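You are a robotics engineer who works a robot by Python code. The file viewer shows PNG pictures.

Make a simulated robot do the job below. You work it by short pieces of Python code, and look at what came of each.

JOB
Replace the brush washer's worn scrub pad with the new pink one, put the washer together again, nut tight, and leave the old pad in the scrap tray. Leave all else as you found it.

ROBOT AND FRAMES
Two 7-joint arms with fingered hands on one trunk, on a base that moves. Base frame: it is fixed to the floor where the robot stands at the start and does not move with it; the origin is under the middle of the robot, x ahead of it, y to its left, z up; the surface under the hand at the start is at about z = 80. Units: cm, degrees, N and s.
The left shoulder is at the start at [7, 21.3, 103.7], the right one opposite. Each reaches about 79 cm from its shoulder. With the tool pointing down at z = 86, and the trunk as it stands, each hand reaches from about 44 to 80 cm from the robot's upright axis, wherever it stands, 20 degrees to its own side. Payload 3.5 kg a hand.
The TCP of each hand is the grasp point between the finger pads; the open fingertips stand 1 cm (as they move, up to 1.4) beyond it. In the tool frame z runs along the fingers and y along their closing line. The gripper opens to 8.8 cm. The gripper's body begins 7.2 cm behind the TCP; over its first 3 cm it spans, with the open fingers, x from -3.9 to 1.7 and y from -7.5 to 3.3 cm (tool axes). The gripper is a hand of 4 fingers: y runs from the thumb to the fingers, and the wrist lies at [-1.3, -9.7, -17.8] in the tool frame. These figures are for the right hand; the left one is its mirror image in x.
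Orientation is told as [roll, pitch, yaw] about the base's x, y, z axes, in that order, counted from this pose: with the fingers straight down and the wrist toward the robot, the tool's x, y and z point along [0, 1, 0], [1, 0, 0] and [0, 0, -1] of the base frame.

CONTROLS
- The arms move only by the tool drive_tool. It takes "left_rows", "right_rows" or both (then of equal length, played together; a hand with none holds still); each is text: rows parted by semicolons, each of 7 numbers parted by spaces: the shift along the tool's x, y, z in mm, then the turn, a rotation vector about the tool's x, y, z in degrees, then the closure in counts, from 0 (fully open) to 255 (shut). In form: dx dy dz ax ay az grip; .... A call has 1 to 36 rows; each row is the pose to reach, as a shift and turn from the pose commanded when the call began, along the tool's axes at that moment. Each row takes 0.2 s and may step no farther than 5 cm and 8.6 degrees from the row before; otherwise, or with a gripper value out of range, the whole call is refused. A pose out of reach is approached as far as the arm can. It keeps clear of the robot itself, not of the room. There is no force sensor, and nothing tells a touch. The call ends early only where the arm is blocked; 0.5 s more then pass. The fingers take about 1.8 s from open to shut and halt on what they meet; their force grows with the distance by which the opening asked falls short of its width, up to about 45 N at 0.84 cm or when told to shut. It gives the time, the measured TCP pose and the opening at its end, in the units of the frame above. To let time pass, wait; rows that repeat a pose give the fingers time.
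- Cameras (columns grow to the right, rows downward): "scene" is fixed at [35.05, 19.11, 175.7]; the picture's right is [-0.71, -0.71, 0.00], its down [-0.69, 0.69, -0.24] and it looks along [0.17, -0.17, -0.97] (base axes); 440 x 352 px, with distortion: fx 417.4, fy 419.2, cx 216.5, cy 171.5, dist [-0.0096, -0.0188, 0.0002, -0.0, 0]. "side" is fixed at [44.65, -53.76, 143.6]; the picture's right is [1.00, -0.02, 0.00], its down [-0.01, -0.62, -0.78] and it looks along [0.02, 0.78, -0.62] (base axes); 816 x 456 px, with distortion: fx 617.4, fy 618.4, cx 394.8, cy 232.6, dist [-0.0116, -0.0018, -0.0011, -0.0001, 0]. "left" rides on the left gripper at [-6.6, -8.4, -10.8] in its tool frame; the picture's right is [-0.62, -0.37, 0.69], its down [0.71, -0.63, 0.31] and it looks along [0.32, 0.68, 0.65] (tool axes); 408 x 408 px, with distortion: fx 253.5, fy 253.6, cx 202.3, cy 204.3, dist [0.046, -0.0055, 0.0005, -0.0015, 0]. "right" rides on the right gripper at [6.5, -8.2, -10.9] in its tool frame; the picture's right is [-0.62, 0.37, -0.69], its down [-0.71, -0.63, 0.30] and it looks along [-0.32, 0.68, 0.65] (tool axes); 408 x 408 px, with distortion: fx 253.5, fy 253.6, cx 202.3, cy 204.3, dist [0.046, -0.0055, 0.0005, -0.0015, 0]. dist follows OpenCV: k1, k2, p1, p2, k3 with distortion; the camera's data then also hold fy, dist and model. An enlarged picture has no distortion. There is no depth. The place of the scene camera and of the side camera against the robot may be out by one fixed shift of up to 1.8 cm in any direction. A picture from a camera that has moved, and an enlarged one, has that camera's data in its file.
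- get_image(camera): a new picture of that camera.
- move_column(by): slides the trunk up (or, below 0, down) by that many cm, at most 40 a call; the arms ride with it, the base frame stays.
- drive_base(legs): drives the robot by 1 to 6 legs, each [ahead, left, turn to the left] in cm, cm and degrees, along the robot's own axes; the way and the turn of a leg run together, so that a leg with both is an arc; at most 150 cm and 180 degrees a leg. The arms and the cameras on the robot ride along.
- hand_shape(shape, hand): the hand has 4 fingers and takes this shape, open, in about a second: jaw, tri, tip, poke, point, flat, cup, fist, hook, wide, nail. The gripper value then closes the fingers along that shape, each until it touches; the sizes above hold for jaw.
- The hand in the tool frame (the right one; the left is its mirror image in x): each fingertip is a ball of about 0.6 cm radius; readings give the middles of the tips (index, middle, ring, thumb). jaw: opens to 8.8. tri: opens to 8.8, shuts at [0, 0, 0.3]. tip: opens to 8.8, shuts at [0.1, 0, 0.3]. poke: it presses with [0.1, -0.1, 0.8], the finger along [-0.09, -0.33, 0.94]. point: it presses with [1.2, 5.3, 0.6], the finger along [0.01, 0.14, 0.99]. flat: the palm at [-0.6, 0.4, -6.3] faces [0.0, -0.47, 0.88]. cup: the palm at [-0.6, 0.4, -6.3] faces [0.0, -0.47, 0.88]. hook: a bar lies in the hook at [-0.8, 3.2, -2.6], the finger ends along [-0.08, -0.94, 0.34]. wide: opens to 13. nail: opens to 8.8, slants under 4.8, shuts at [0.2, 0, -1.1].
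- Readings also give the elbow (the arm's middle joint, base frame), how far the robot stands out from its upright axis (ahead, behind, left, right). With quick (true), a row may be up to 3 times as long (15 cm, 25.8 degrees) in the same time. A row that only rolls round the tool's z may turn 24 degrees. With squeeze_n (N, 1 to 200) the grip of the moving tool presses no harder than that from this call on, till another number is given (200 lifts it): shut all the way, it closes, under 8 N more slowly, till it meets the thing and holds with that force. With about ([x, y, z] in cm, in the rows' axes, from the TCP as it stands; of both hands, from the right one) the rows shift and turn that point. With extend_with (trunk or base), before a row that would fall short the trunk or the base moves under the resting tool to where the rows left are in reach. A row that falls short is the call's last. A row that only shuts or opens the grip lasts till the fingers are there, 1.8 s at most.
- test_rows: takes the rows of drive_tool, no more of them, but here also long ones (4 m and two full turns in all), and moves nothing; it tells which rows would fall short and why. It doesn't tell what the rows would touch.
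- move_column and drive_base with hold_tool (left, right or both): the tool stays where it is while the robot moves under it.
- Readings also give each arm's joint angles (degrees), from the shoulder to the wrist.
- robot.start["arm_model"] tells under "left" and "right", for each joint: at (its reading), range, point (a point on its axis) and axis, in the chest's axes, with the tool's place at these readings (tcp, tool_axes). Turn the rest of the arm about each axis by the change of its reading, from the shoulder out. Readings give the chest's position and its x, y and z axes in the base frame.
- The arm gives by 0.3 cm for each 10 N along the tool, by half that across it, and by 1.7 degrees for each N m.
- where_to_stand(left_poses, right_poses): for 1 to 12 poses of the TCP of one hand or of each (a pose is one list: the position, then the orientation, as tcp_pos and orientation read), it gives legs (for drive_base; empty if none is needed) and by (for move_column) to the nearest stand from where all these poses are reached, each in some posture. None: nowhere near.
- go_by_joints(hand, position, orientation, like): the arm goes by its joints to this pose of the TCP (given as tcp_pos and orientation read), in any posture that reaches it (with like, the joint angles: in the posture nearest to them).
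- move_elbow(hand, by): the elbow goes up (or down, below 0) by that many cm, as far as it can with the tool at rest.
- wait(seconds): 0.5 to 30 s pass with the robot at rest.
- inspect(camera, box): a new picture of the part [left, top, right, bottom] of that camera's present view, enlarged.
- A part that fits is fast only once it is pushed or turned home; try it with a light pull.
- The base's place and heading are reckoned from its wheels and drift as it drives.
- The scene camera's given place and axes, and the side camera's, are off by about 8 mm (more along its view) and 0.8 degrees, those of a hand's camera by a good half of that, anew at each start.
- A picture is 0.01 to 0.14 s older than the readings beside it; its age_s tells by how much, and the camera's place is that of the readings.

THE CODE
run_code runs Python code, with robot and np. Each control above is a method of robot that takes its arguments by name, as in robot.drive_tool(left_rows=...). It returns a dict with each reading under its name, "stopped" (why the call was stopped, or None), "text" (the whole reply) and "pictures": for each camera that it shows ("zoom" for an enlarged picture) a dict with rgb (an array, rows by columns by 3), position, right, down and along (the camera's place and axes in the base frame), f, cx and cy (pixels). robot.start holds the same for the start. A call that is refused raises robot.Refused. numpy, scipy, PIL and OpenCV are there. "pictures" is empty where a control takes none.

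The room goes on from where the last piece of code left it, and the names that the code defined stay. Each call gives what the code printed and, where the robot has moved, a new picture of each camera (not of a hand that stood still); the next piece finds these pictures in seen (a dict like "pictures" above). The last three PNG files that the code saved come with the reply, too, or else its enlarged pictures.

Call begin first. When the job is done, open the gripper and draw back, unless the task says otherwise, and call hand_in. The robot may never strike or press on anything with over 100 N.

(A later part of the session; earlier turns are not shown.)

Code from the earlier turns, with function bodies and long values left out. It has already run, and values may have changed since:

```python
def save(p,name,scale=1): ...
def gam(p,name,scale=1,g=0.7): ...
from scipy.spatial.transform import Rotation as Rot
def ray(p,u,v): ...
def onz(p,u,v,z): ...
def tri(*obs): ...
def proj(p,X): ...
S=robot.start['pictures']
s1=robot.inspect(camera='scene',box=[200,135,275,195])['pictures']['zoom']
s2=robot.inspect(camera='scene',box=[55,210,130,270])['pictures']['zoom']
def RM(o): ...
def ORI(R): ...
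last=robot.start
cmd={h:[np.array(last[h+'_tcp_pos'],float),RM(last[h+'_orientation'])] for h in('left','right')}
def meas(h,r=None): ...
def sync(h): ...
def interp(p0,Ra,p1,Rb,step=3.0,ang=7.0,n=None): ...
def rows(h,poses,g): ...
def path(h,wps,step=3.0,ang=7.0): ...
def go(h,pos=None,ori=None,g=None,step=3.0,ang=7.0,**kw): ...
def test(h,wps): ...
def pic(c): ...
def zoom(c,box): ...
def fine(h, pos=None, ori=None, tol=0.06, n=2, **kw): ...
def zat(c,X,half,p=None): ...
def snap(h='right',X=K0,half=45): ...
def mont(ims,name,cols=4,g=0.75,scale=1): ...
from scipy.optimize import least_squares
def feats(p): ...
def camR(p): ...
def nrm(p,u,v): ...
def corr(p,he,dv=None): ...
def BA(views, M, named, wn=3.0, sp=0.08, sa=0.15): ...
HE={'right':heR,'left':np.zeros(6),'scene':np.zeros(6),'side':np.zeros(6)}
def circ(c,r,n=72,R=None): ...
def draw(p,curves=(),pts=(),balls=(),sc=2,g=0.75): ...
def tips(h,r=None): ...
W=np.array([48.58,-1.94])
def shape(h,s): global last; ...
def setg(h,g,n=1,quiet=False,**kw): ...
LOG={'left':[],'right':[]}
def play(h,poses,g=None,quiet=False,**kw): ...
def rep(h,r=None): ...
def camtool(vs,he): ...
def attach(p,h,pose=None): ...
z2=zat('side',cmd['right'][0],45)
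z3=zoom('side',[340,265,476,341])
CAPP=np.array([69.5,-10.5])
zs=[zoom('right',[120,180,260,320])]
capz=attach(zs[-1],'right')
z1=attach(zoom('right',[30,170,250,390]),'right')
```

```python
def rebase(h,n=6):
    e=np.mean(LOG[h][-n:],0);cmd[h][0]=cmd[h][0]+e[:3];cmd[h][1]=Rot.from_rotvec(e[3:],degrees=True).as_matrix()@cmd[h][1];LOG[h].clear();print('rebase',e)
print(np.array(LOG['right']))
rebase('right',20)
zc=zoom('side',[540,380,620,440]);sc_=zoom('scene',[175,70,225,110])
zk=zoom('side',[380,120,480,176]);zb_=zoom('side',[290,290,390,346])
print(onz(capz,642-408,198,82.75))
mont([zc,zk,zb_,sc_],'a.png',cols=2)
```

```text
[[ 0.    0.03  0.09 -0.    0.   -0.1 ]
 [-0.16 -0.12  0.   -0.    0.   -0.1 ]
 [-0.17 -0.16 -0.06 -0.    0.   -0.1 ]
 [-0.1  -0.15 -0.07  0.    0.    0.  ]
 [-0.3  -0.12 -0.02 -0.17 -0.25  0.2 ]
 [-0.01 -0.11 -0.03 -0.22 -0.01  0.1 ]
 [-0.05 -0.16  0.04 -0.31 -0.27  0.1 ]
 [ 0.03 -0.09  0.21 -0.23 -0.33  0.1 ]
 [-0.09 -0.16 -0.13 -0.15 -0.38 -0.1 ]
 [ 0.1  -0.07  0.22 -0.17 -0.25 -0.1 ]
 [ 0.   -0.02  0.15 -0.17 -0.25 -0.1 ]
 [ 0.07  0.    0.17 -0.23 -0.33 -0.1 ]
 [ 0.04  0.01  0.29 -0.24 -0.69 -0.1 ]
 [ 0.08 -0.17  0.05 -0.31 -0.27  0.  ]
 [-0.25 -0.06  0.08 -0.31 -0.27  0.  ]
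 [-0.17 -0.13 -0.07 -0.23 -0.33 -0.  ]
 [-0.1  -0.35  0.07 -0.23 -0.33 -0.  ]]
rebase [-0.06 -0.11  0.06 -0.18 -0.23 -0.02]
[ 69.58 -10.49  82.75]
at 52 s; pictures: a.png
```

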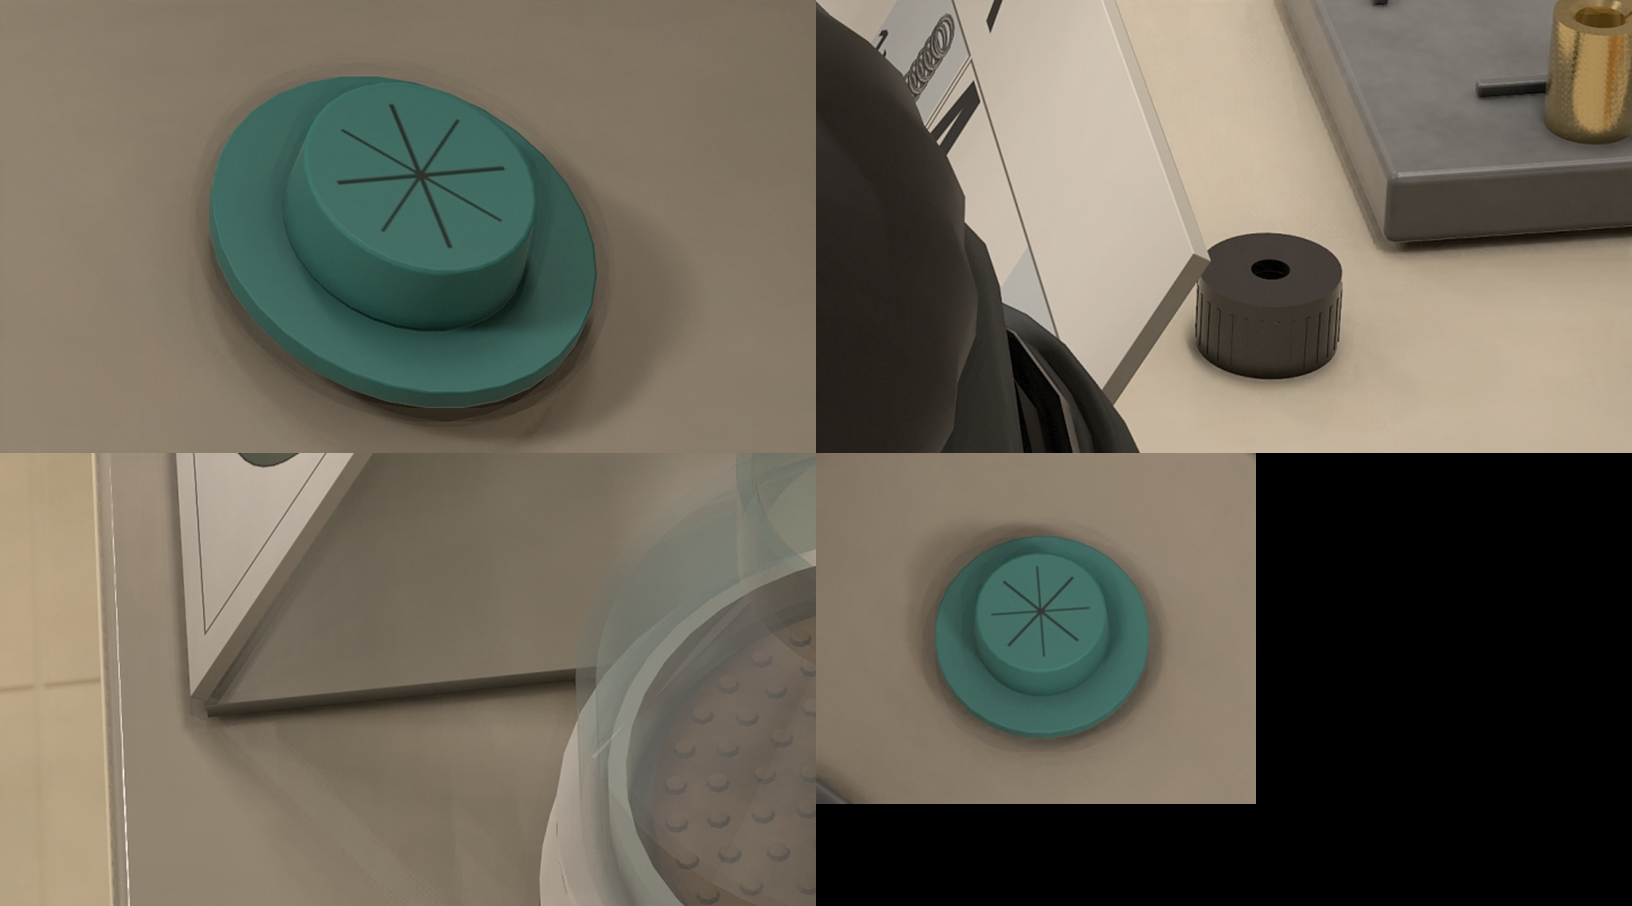

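```python
zside0=dict(S['side']);zside0.update(f=3677.5,cx=329.2,cy=-192.9,dist=None);zside0.pop('fy')
def fitcam(obs,sp=1.3,sa=0.6):
    def f(x):
        o=[x[:3]/sp,x[3:]/sa]
        for p,u,v,X,s in obs:
            O,d=ray(corr(p,x),u,v);e=np.array(X)-O;o.append((e-d*(e@d))/s)
        return np.concatenate(o)
    s=least_squares(f,np.zeros(6));print(s.x,s.fun[6:].reshape(-1,3));return s.x
P_star=(48.58,-1.94,94.94);P_cap=(69.52,-10.6,82.8);P_ct=(51.1,7.06,106.71);P_cb=(36.2,5.93,80.26);P_bt=(70.11,19.44,93.79)
HE['side']=fitcam([(zside0,593/1.5,135/1.5,P_star,0.07),(zc,421,175,P_cap,0.12),(zk,1195-816,254,P_ct,0.15),(zb_,191,696-453,P_cb,0.2),(S['side'],547,181.5,P_bt,0.25)])
HE['scene']=fitcam([(s1,464/2,263/2,P_star,0.07),(sc_,1041-816,611-453,P_cap,0.12),(S['scene'],196.5,162.5,P_ct,0.2),(S['scene'],253,233,P_cb,0.25),(S['scene'],91,156,P_bt,0.25)])
SD=lambda p:corr(p,HE['side']);SC=lambda p:corr(p,HE['scene'])
print('pad hole',tri((SC(s2),404/2,338/2),(SD(corr(z3,np.zeros(6)) if False else dict(zside0,cx=329.2-60*3677.5/617.4,cy=-192.9+95*3677.5/617.4)),609/1.5,247/1.5)))
za=SD(zoom('side',[345,270,465,400]))
mont([draw(za,[circ([*W,92.95],2.85),circ([*W,91],2.85),circ([*W,89.5],5.2),circ([*W,85],5.2),circ([*W,86.2],4.9),circ([*W,89.0],1.4),circ([*W,85.0],4.4)],sc=3)[:,500:1950]],'a.png',g=1)
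```

```text
[ 0.8   0.04 -0.76 -0.35  0.6  -0.22] [[-0.47  0.06  0.03]
 [ 0.84  0.05  0.36]
 [-0.12 -0.16 -0.29]
 [-0.01  0.4   0.37]
 [ 0.26 -0.62 -0.79]]
[ 0.74 -1.11 -0.55  0.26 -0.09 -0.22] [[ 0.57 -1.09  0.36]
 [ 0.17 -0.08  0.09]
 [-0.64  0.61 -0.24]
 [-0.04  2.88 -0.38]
 [-1.54  0.23 -0.65]]
pad hole (array([61.07, 32.45, 82.09]), [0.07, 0.07])
at 52 s; pictures: a.png
```

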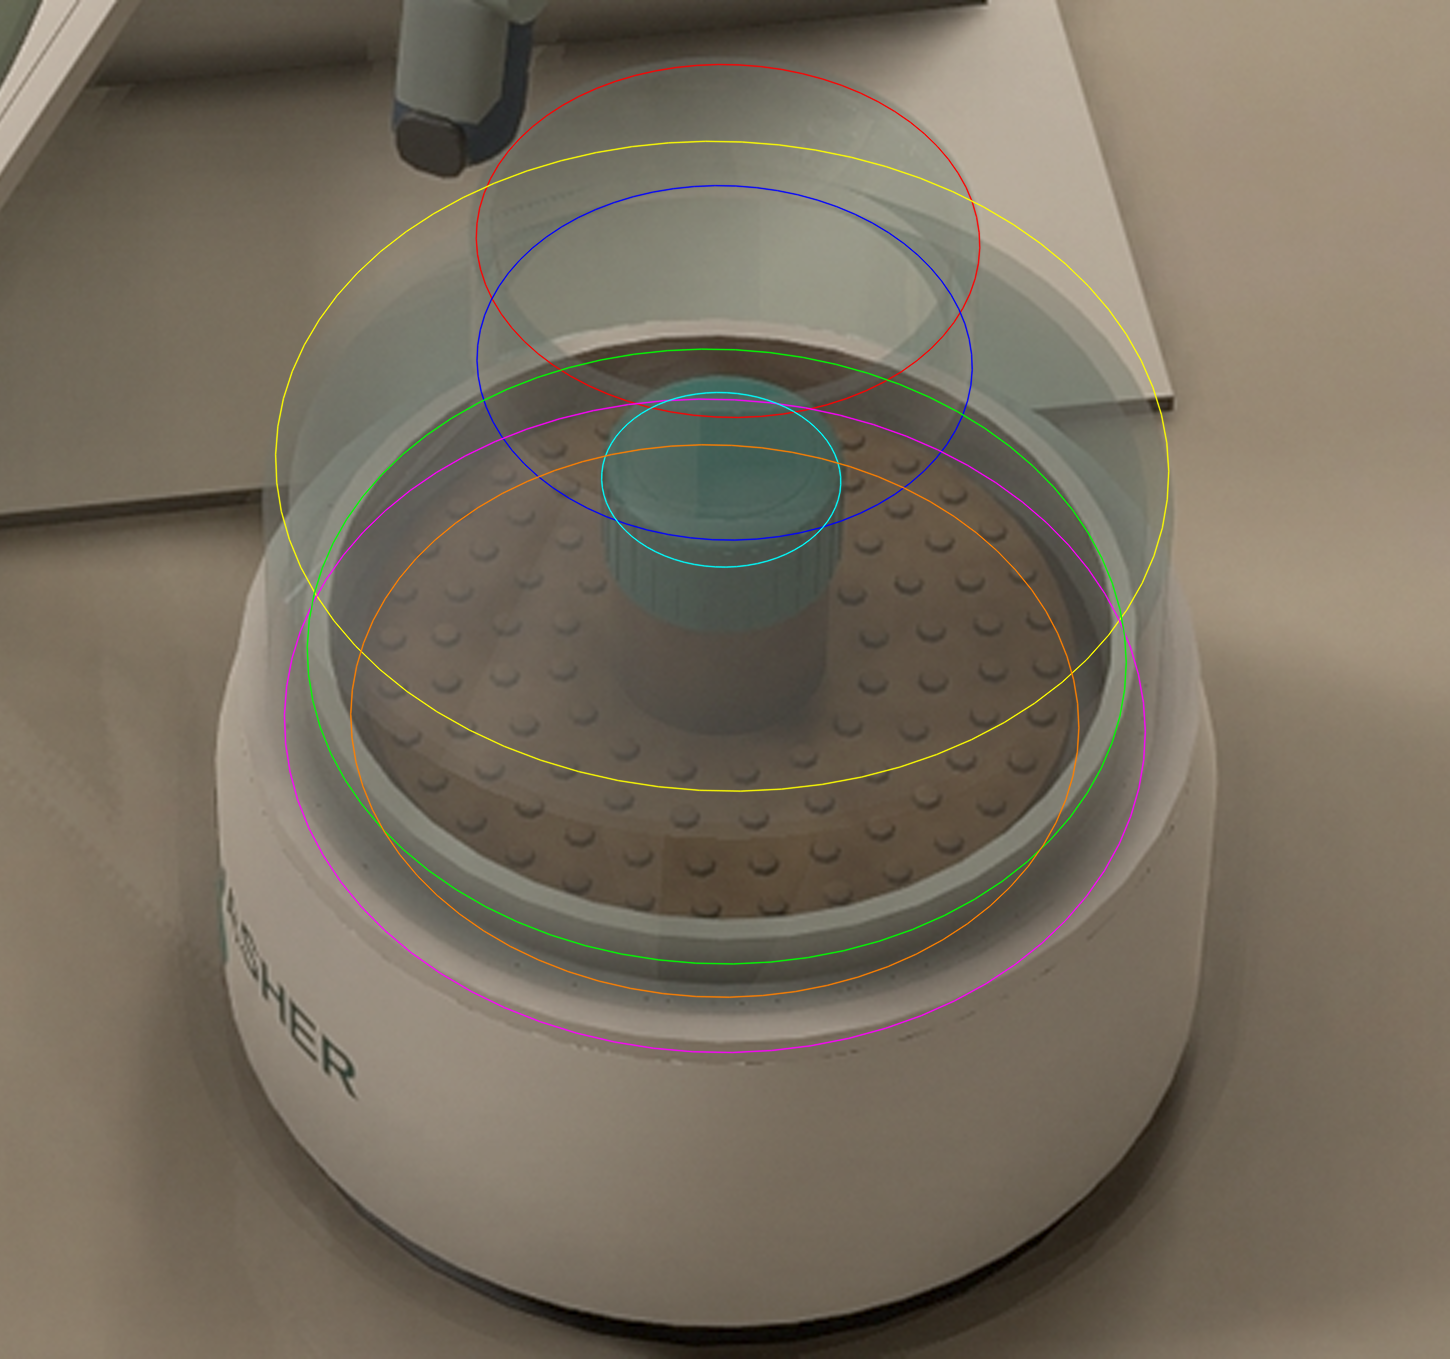

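```python
go('right',(48.55,-1.95,96),(0,0,55),g=20)
go('right',(48.55,-1.95,92.4),step=1.2)
za=zoom('right',[60,150,280,370])
setg('right',255,squeeze_n=12)
zb=zoom('right',[60,150,280,370])
go('right',(48.55,-1.95,93.1),step=0.25)
zc=zoom('right',[60,150,280,370])
mont([za,zb,zc],'a.png',scale=1.3)
gam(zoom('side',[345,270,465,400]),'b.png',1.5)
```

```text
right t 52.4 cmd [48.55 -1.95 96.  ] [ 0.  0. 55.] err [-0.03  0.01  0.08] [ 0.1  0.1 -0.1] gap 8.16 q [133.0, 28.1, 63.9, 105.7, 39.4, -17.5, -55.0] 
right t 53.3 cmd [48.55 -1.95 92.4 ] [ 0.  0. 55.] err [-0.1   0.02 -0.08] [ 0.1  0.1 -0.1] gap 8.16 q [129.2, 28.1, 61.7, 108.0, 36.6, -12.1, -55.8] 
255 gap 5.76 [[0.75, 3.78, 0.6], [-0.76, 3.55, 0.34], [-2.13, -0.52, -4.96], [0.02, -2.96, 0.35]] [48.39, -1.94, 92.42] [0.1, 0.0, 54.9]
right t 56.3 cmd [48.55 -1.95 93.1 ] [ 0.  0. 55.] err [-0.15  0.2  -0.07] [ 0.1  0.1 -0.1] gap 5.69 q [130.1, 27.9, 62.1, 107.5, 37.1, -13.2, -55.4]
at 56 s; pictures: scene, right, side, a.png, b.png
```

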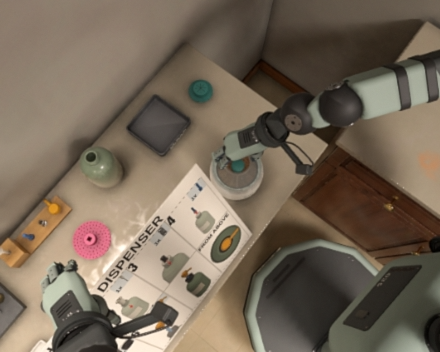

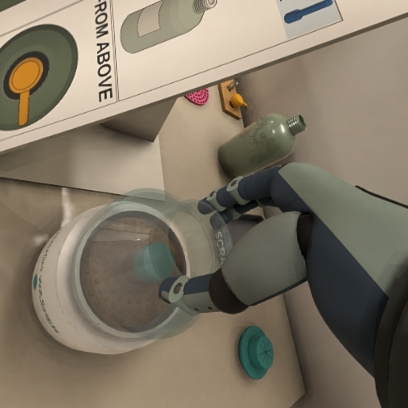

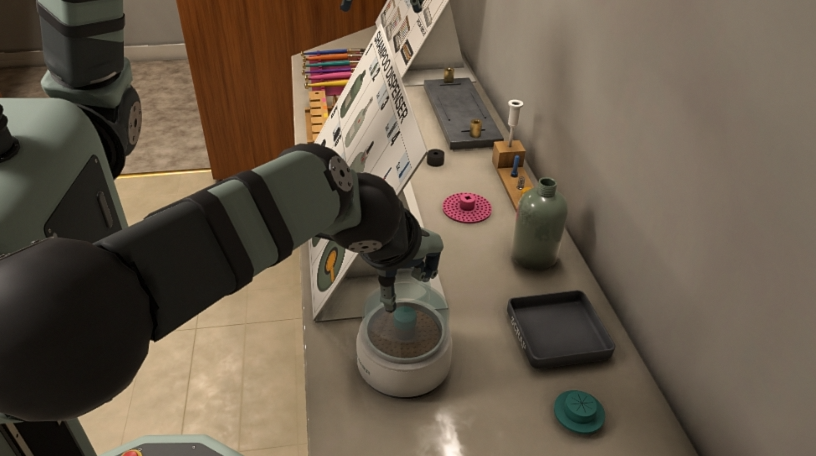

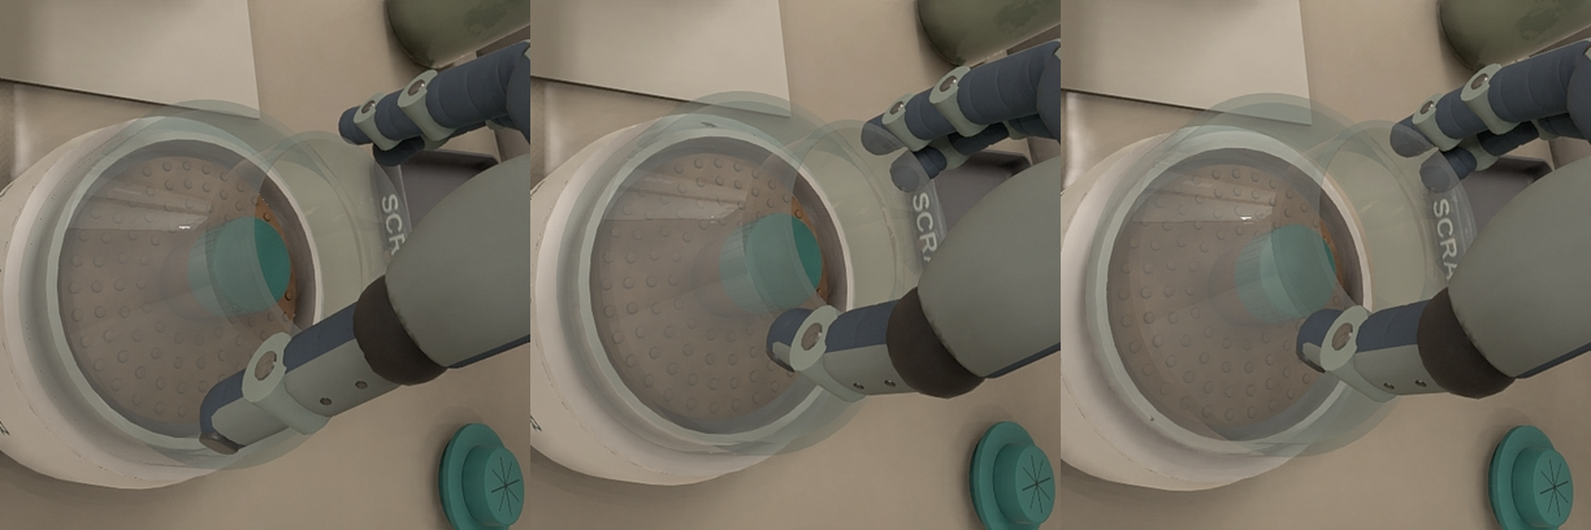

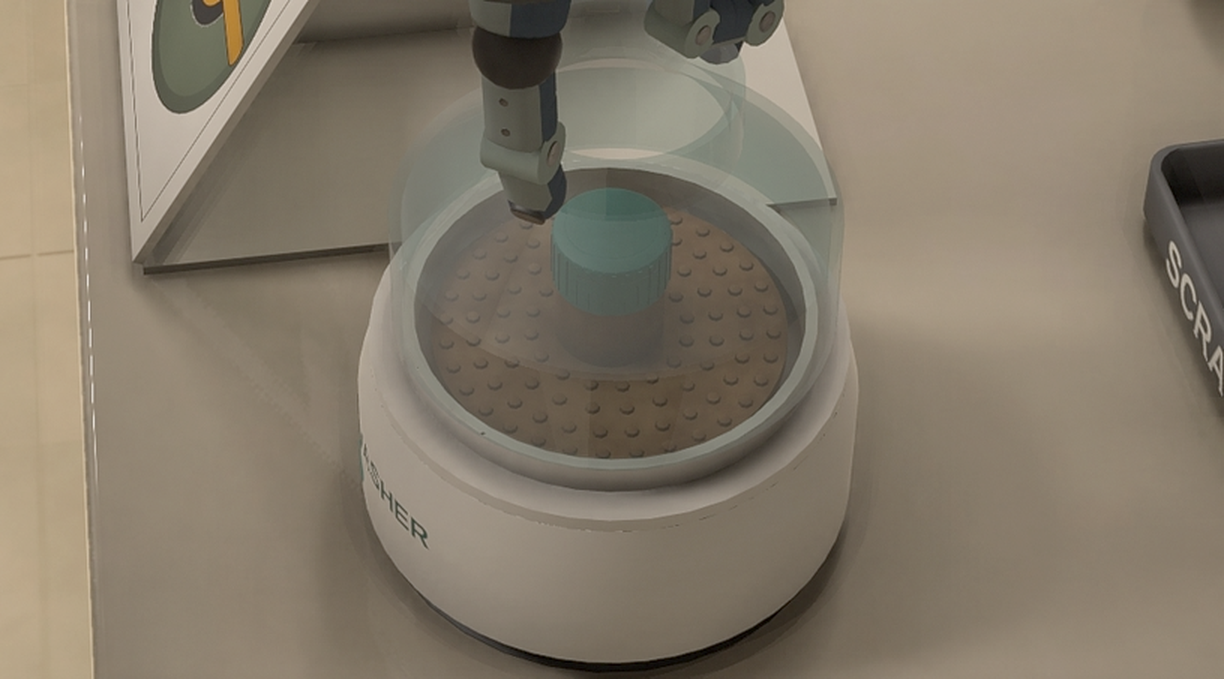

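```python
go('right',(48.55,-1.95,94.5),step=0.35)
zs=[zoom('side',[345,250,465,400])]
go('right',(48.55,-1.95,98.5),step=0.8)
print(last['right_fingertips'])
zs.append(zoom('side',[345,240,465,390]))
mont([z['rgb'][:,200:620] for z in zs],'a.png',scale=1.8)
gam(zoom('right',[40,160,260,380]),'b.png',2)
```

```text
right t 57.6 cmd [48.55 -1.95 94.5 ] [ 0.  0. 55.] err [ 0.06 -0.03  0.13] [ 0.1  0.1 -0.1] gap 5.69 q [131.8, 27.9, 62.5, 106.6, 37.7, -15.4, -55.2] 
right t 59.0 cmd [48.55 -1.95 98.5 ] [ 0.  0. 55.] err [ 0.18  0.09 -0.07] [ 0.1  0.1 -0.1] gap 5.68 q [134.9, 27.5, 65.2, 103.1, 41.1, -21.1, -55.1] 
[[0.72, 3.7, 0.49], [-0.76, 3.55, 0.34], [-2.1, -0.45, -5.49], [0.05, -2.92, 0.29]]
at 59 s; pictures: scene, right, side, a.png, b.png
```

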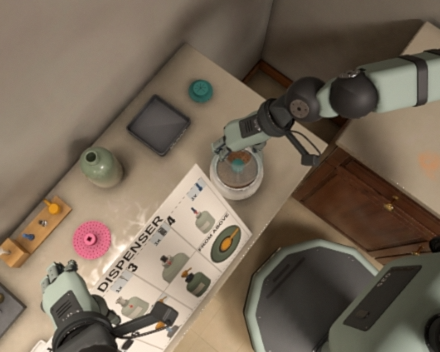

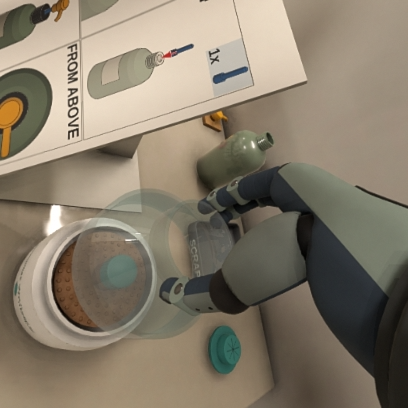

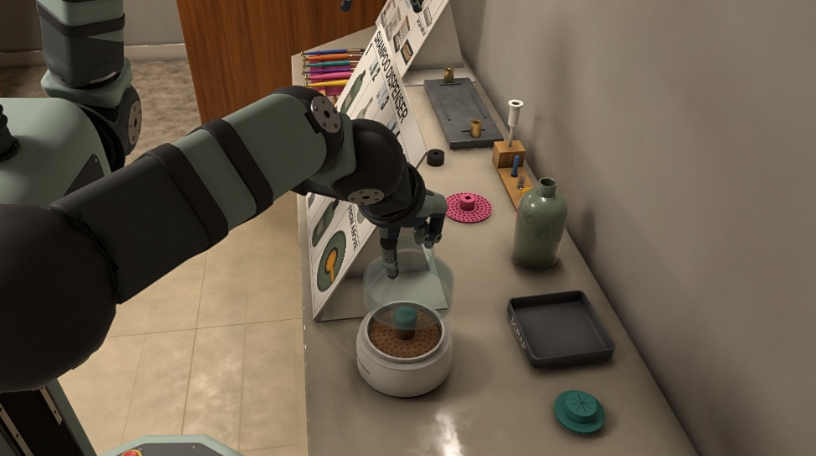

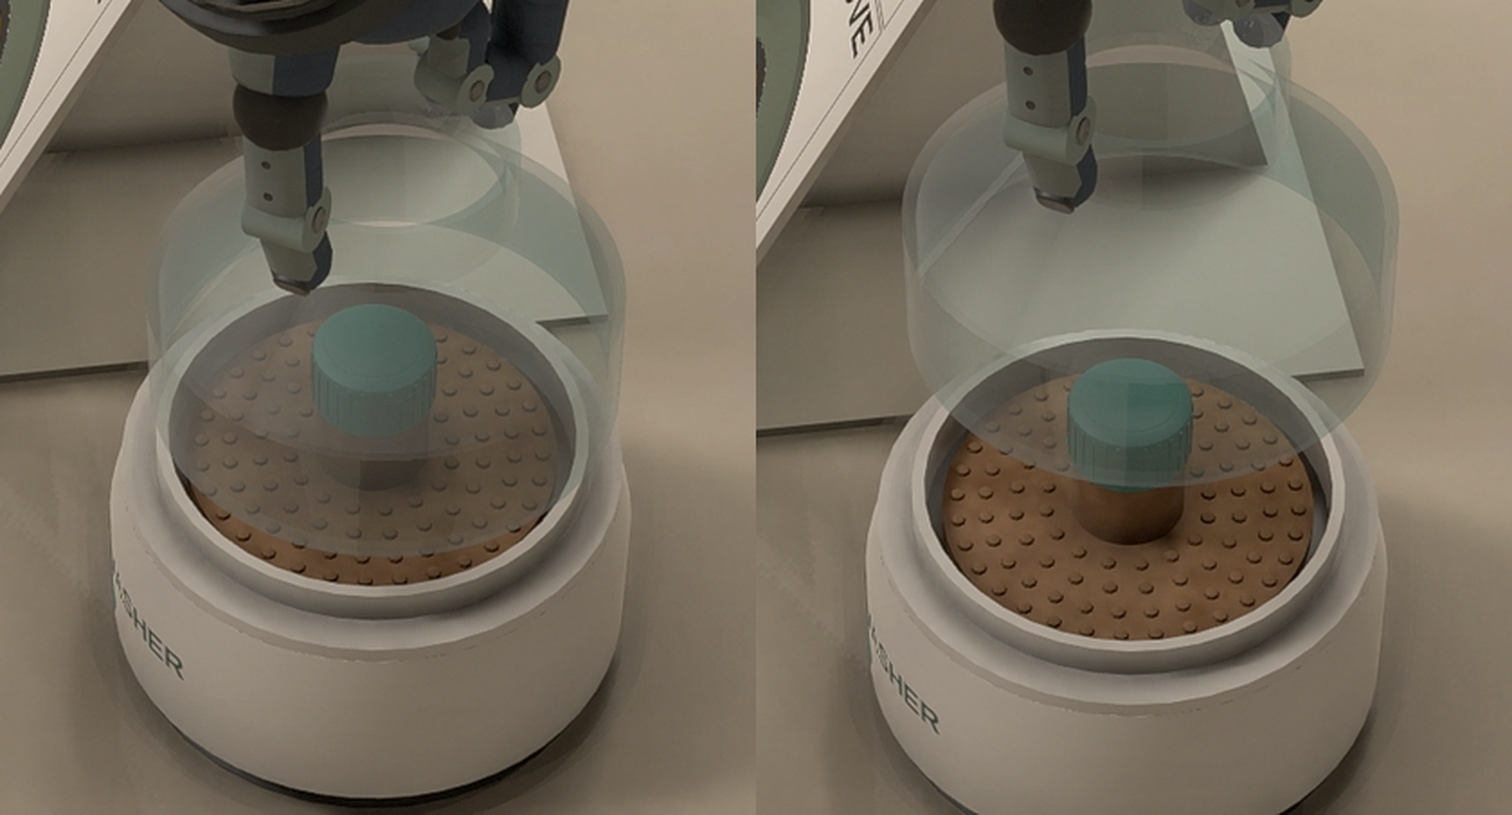

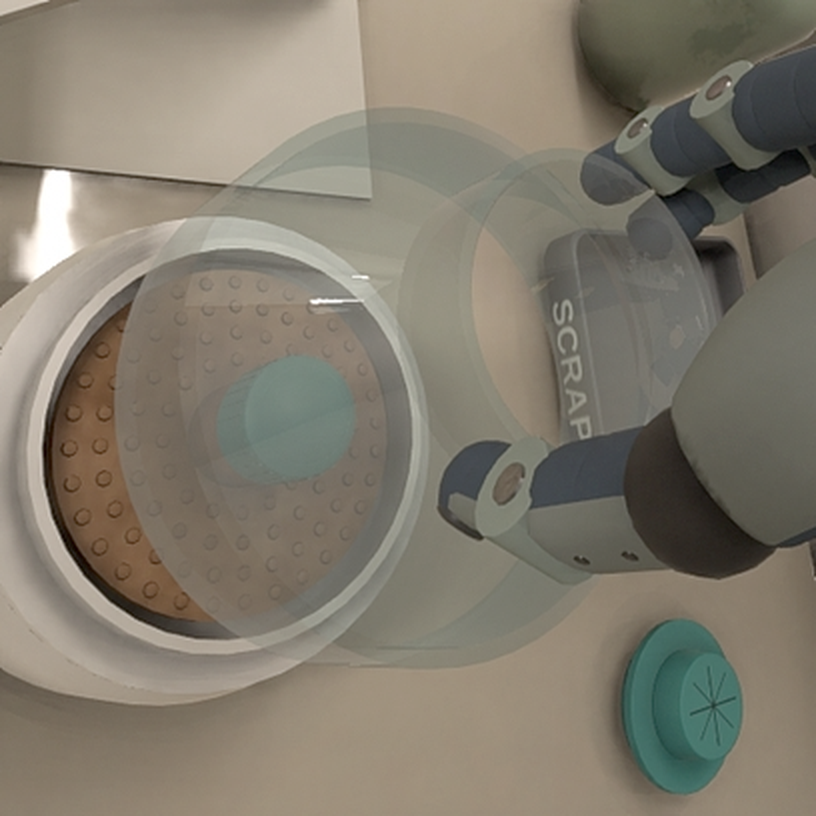

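```python
DOMP=np.array([58.7,-12.8])
go('right',(*DOMP,98.5),step=2)
go('right',(*DOMP,88.5),step=1.7)
zs=[]
for z in (87.5,87.1,86.8,86.6):
    go('right',(*DOMP,z),step=0.35)
    zs.append(zoom('right',[60,150,280,370]))
mont(zs,'a.png')
```

```text
right t 61.1 cmd [ 58.7 -12.8  98.5] [ 0.  0. 55.] err [ 0.15 -0.03 -0.13] [ 0.1  0.2 -0.1] gap 5.68 q [130.8, 28.8, 52.9, 77.4, 37.2, -38.1, -76.3] 
right t 62.6 cmd [ 58.7 -12.8  88.5] [ 0.  0. 55.] err [-0.18 -0.02 -0.21] [ 0.1  0.1 -0.1] gap 5.68 q [121.1, 32.4, 52.2, 84.4, 31.0, -26.0, -78.0] 
right t 63.8 cmd [ 58.7 -12.8  87.5] [ 0.  0. 55.] err [ 0.07 -0.02 -0.15] [ 0.1  0.1 -0.1] gap 5.68 q [120.0, 32.4, 51.8, 84.5, 30.1, -25.2, -78.2] 
right t 64.7 cmd [ 58.7 -12.8  87.1] [ 0.  0. 55.] err [ 0.07  0.06 -0.14] [ 0.1  0.1 -0.1] gap 5.68 q [119.6, 32.3, 51.7, 84.5, 29.8, -24.8, -78.2] 
right t 65.2 cmd [ 58.7 -12.8  86.8] [ 0.  0. 55.] err [ 0.02  0.09 -0.19] [ 0.1  0.1 -0.1] gap 5.68 q [119.2, 32.3, 51.7, 84.5, 29.5, -24.5, -78.2] 
right t 65.6 cmd [ 58.7 -12.8  86.6] [ 0.  0. 55.] err [ 0.02  0.1  -0.03] [ 0.1  0.  -0.1] gap 5.68 q [119.2, 32.4, 51.6, 84.6, 29.4, -24.3, -78.3]
at 66 s; pictures: scene, right, side, a.png
```

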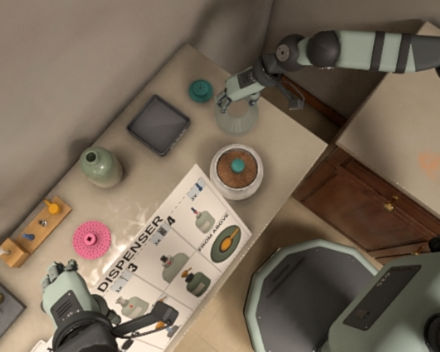

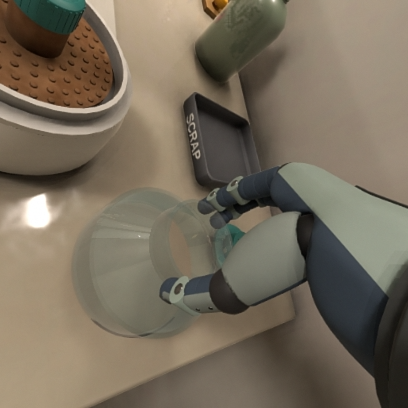

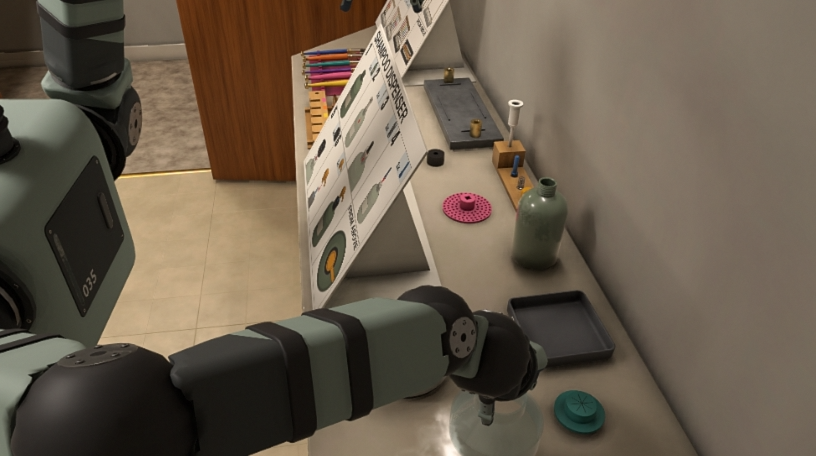

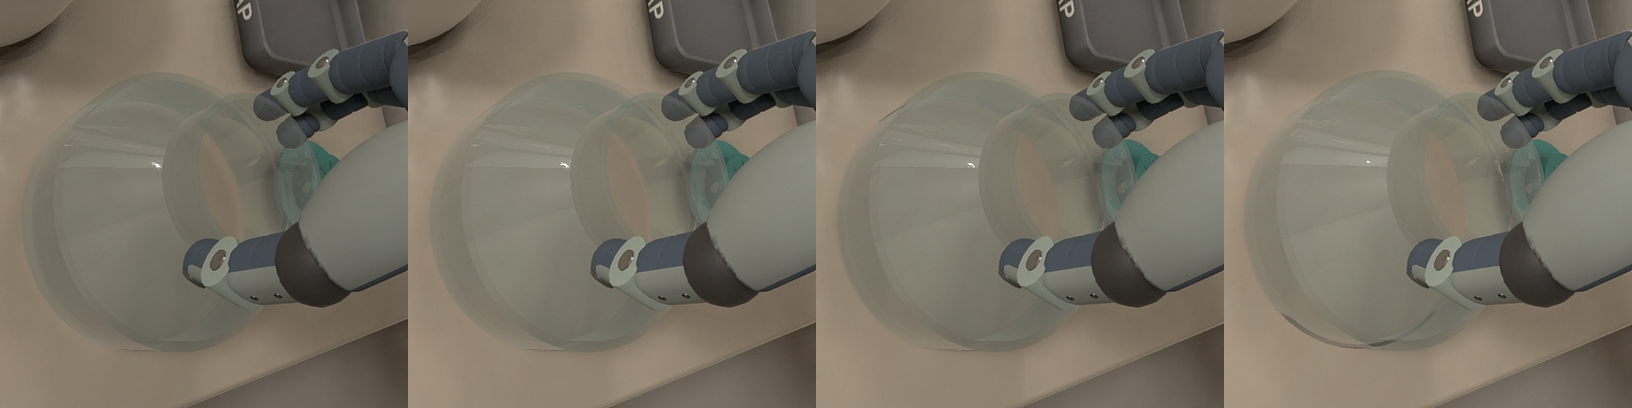

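```python
setg('right',20,n=2)
go('right',(*DOMP,91),step=1.2)
zd=attach(zoom('right',[30,160,250,380]),'right')
go('right',(56,-10,97),step=2.5)
go('right',(48.55,-2,95),step=2.5,g=110)
z1=attach(zat('right',(*W,88.5),50),'right')
z2=SD(zoom('side',[360,290,450,370]))
mont([draw(z1,[circ([*W,89.3],1.4),circ([*W,88],1.4),circ([*W,86.2],1.3)],sc=2),draw(z1,sc=2)],'a.png',g=1)
mont([draw(z2,[circ([*W,89.3],1.4),circ([*W,88],1.4),circ([*W,86.2],1.3),circ([*W,86.2],4.2),circ([*W,86.6],4.65)],sc=2)],'b.png',g=1)
mont([draw(zd,[circ([58.9,-12.5,80],5.3),circ([58.9,-12.5,87.3],2.85)],sc=2)],'c.png',g=1)
```

```text
20 gap 8.15 [[0.71, 4.9, 0.16], [-0.69, 4.6, 0.31], [-2.1, -0.62, -4.68], [-0.04, -4.65, 0.22]] [58.65, -12.86, 86.49] [0.1, 0.0, 54.9]
right t 68.4 cmd [ 58.7 -12.8  91. ] [ 0.  0. 55.] err [ 0.04 -0.09 -0.13] [ 0.1  0.1 -0.1] gap 8.04 q [124.2, 31.7, 51.8, 83.4, 32.0, -29.0, -76.9] 
right t 69.4 cmd [ 56. -10.  97.] [ 0.  0. 55.] err [ 0.11 -0.22  0.07] [ 0.1  0.1 -0.1] gap 8.04 q [130.9, 30.9, 56.9, 87.2, 38.7, -30.7, -72.0] 
right t 70.9 cmd [48.55 -2.   95.  ] [ 0.  0. 55.] err [-0.04 -0.04 -0.08] [ 0.1  0.1 -0.1] gap 4.87 q [132.1, 28.0, 62.9, 106.2, 38.2, -16.1, -55.2]
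at 71 s; pictures: scene, right, side, a.png, b.png, c.png
```

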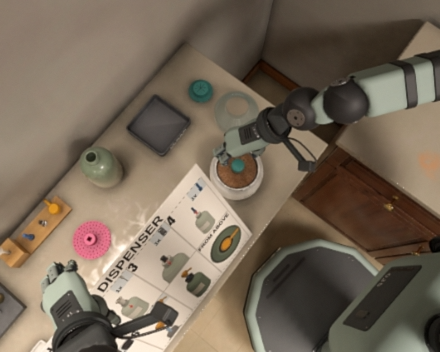

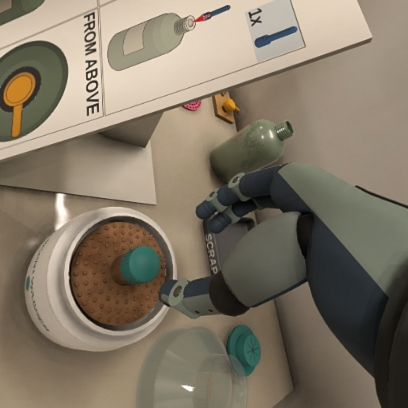

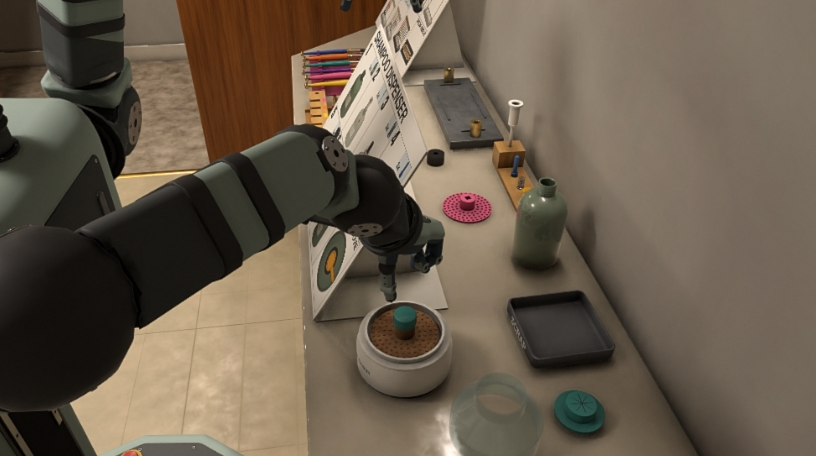

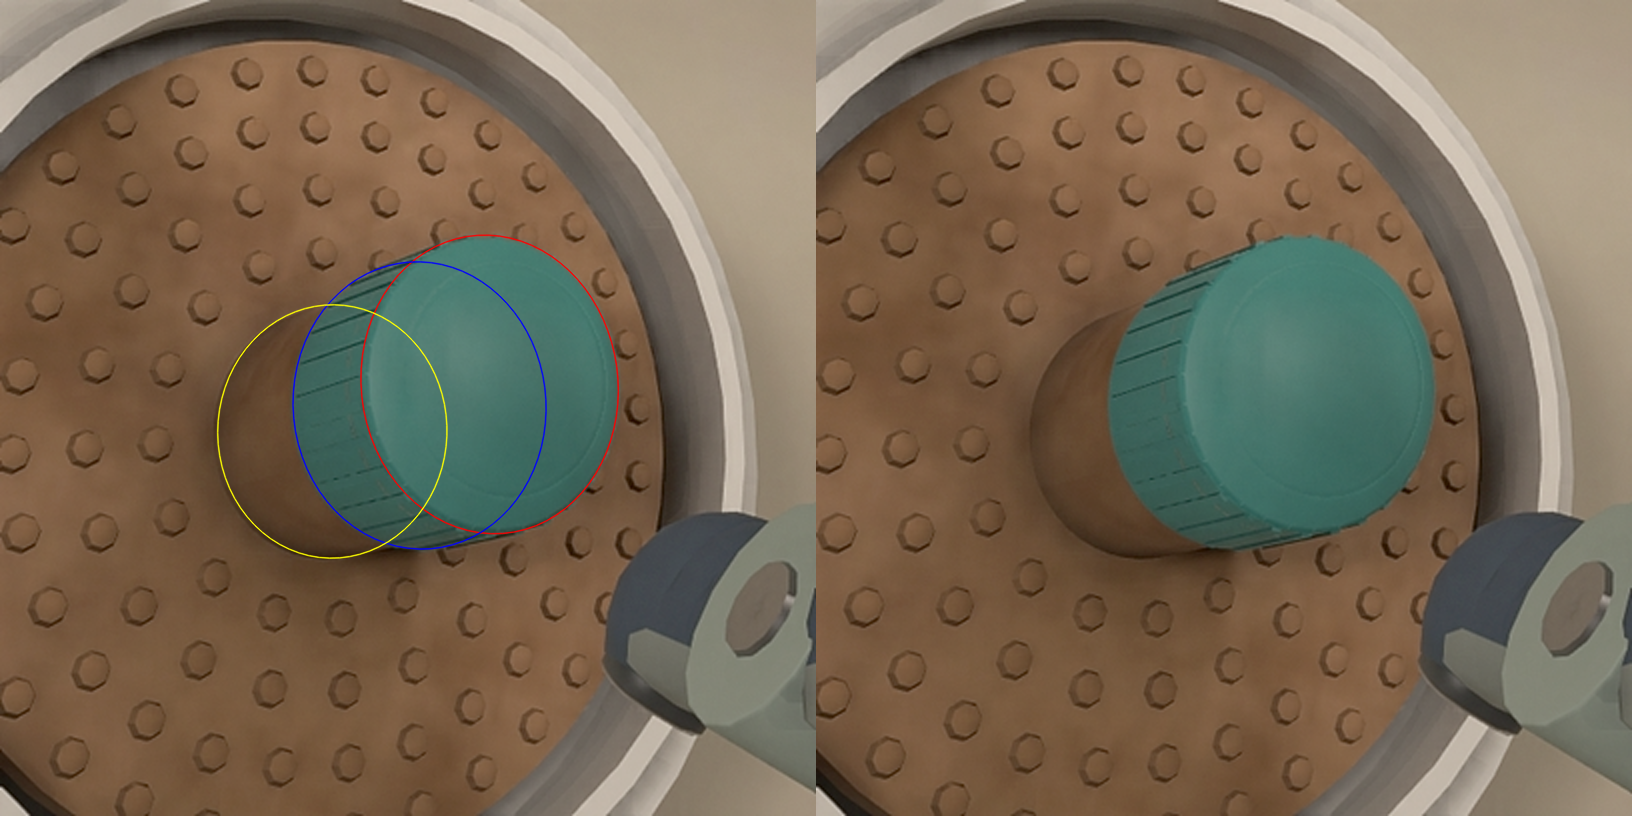

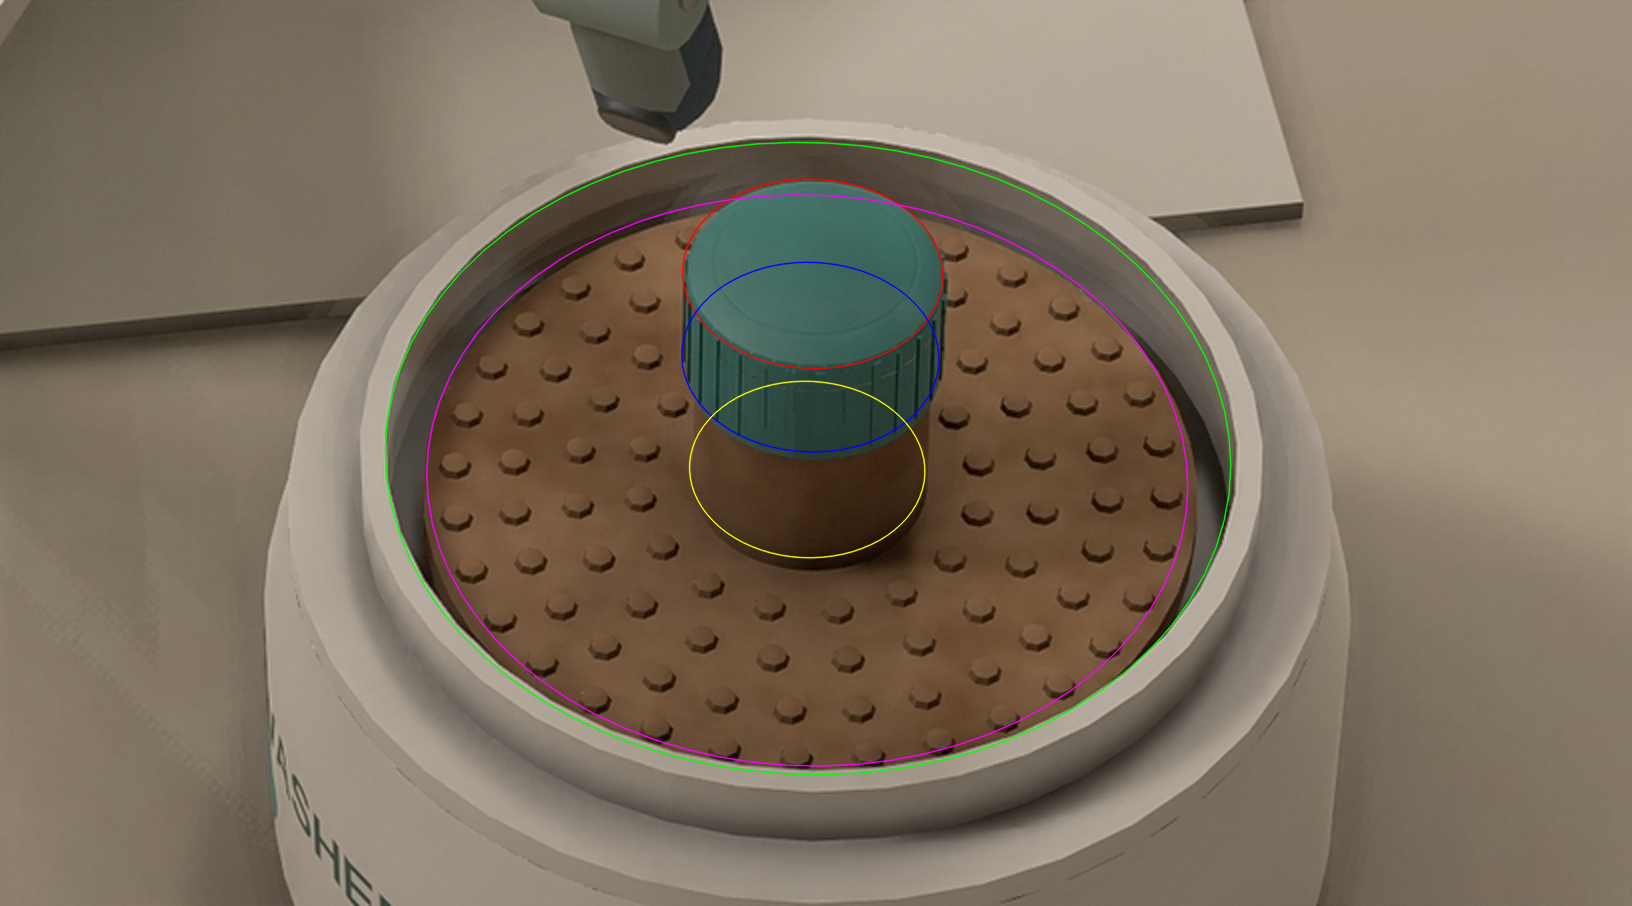

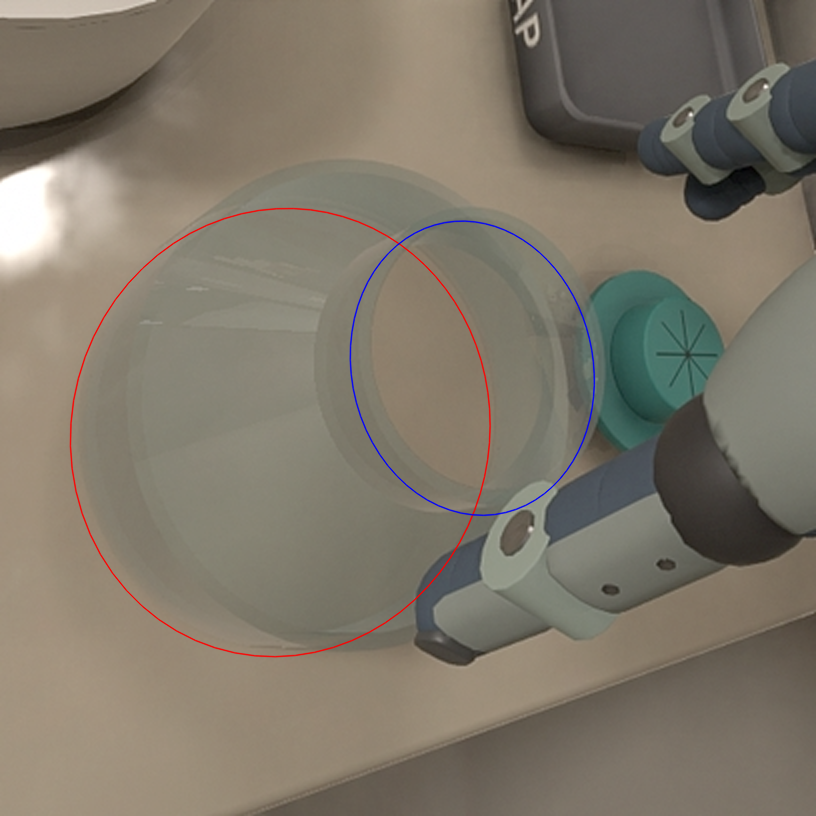

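```python
def wp(yaw,z,dy=-0.05,c=None):
    R=RM((0,0,yaw));c=W if c is None else c
    return np.array([c[0],c[1],z])+R@np.array([0,dy,0]),R
def turn(y0,y1,z0,z1=None,dstep=6,g=None,c=None,quiet=False,**kw):
    z1=z0 if z1 is None else z1
    n=int(max(1,np.ceil(abs(y1-y0)/dstep)))
    return play('right',[wp(y0+(y1-y0)*k/n,z0+(z1-z0)*k/n,c=c) for k in range(1,n+1)],g,quiet=quiet,**kw)
W=np.array([48.6,-1.95])
go('right',*wp(20,93),g=125)
go('right',*wp(20,88.9),step=1.2)
SB=[350,290,460,400]
s_a=zoom('side',SB);h_a=zoom('right',[60,150,280,370])
setg('right',255,squeeze_n=30)
s_b=zoom('side',SB);h_b=zoom('right',[60,150,280,370])
turn(20,35,88.9,dstep=3)
print(last['right_fingertips'])
s_c=zoom('side',SB);h_c=zoom('right',[60,150,280,370])
mont([s['rgb'][:,170:650] for s in (s_a,s_b,s_c)],'a.png');mont([h_a,h_b,h_c],'b.png',scale=1.3)
```

```text
right t 72.4 cmd [48.55 -1.97 93.  ] [ 0.  0. 20.] err [-0.04 -0.   -0.15] [0.1 0.4 0.1] gap 4.46 q [134.2, 18.7, 64.1, 112.2, 53.6, 0.9, -14.9] 
right t 73.6 cmd [48.55 -1.97 88.9 ] [ 0.  0. 20.] err [ 0.05  0.14 -0.17] [0.1 0.4 0.2] gap 4.46 q [129.2, 17.9, 62.3, 113.9, 51.9, 7.4, -14.4] 
255 gap 1.72 [[0.55, 1.72, 0.32], [-0.55, 1.49, 0.33], [-2.11, -0.6, -5.03], [0.14, -1.79, 0.21]] [48.63, -2.06, 88.69] [0.1, -0.1, 20.1]
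right t 76.9 cmd [48.56 -1.98 88.9 ] [ 0.  0. 35.] err [ 0.06 -0.06 -0.21] [ 0.1 -0.2 -0.1] gap 1.6 q [127.8, 23.7, 60.8, 113.5, 42.8, 4.2, -33.6] 
[[1.1, 1.44, 0.23], [-0.72, 1.44, 0.28], [-2.09, -0.42, -5.47], [0.28, -1.72, 0.23]]
at 77 s; pictures: scene, right, side, a.png, b.png
```

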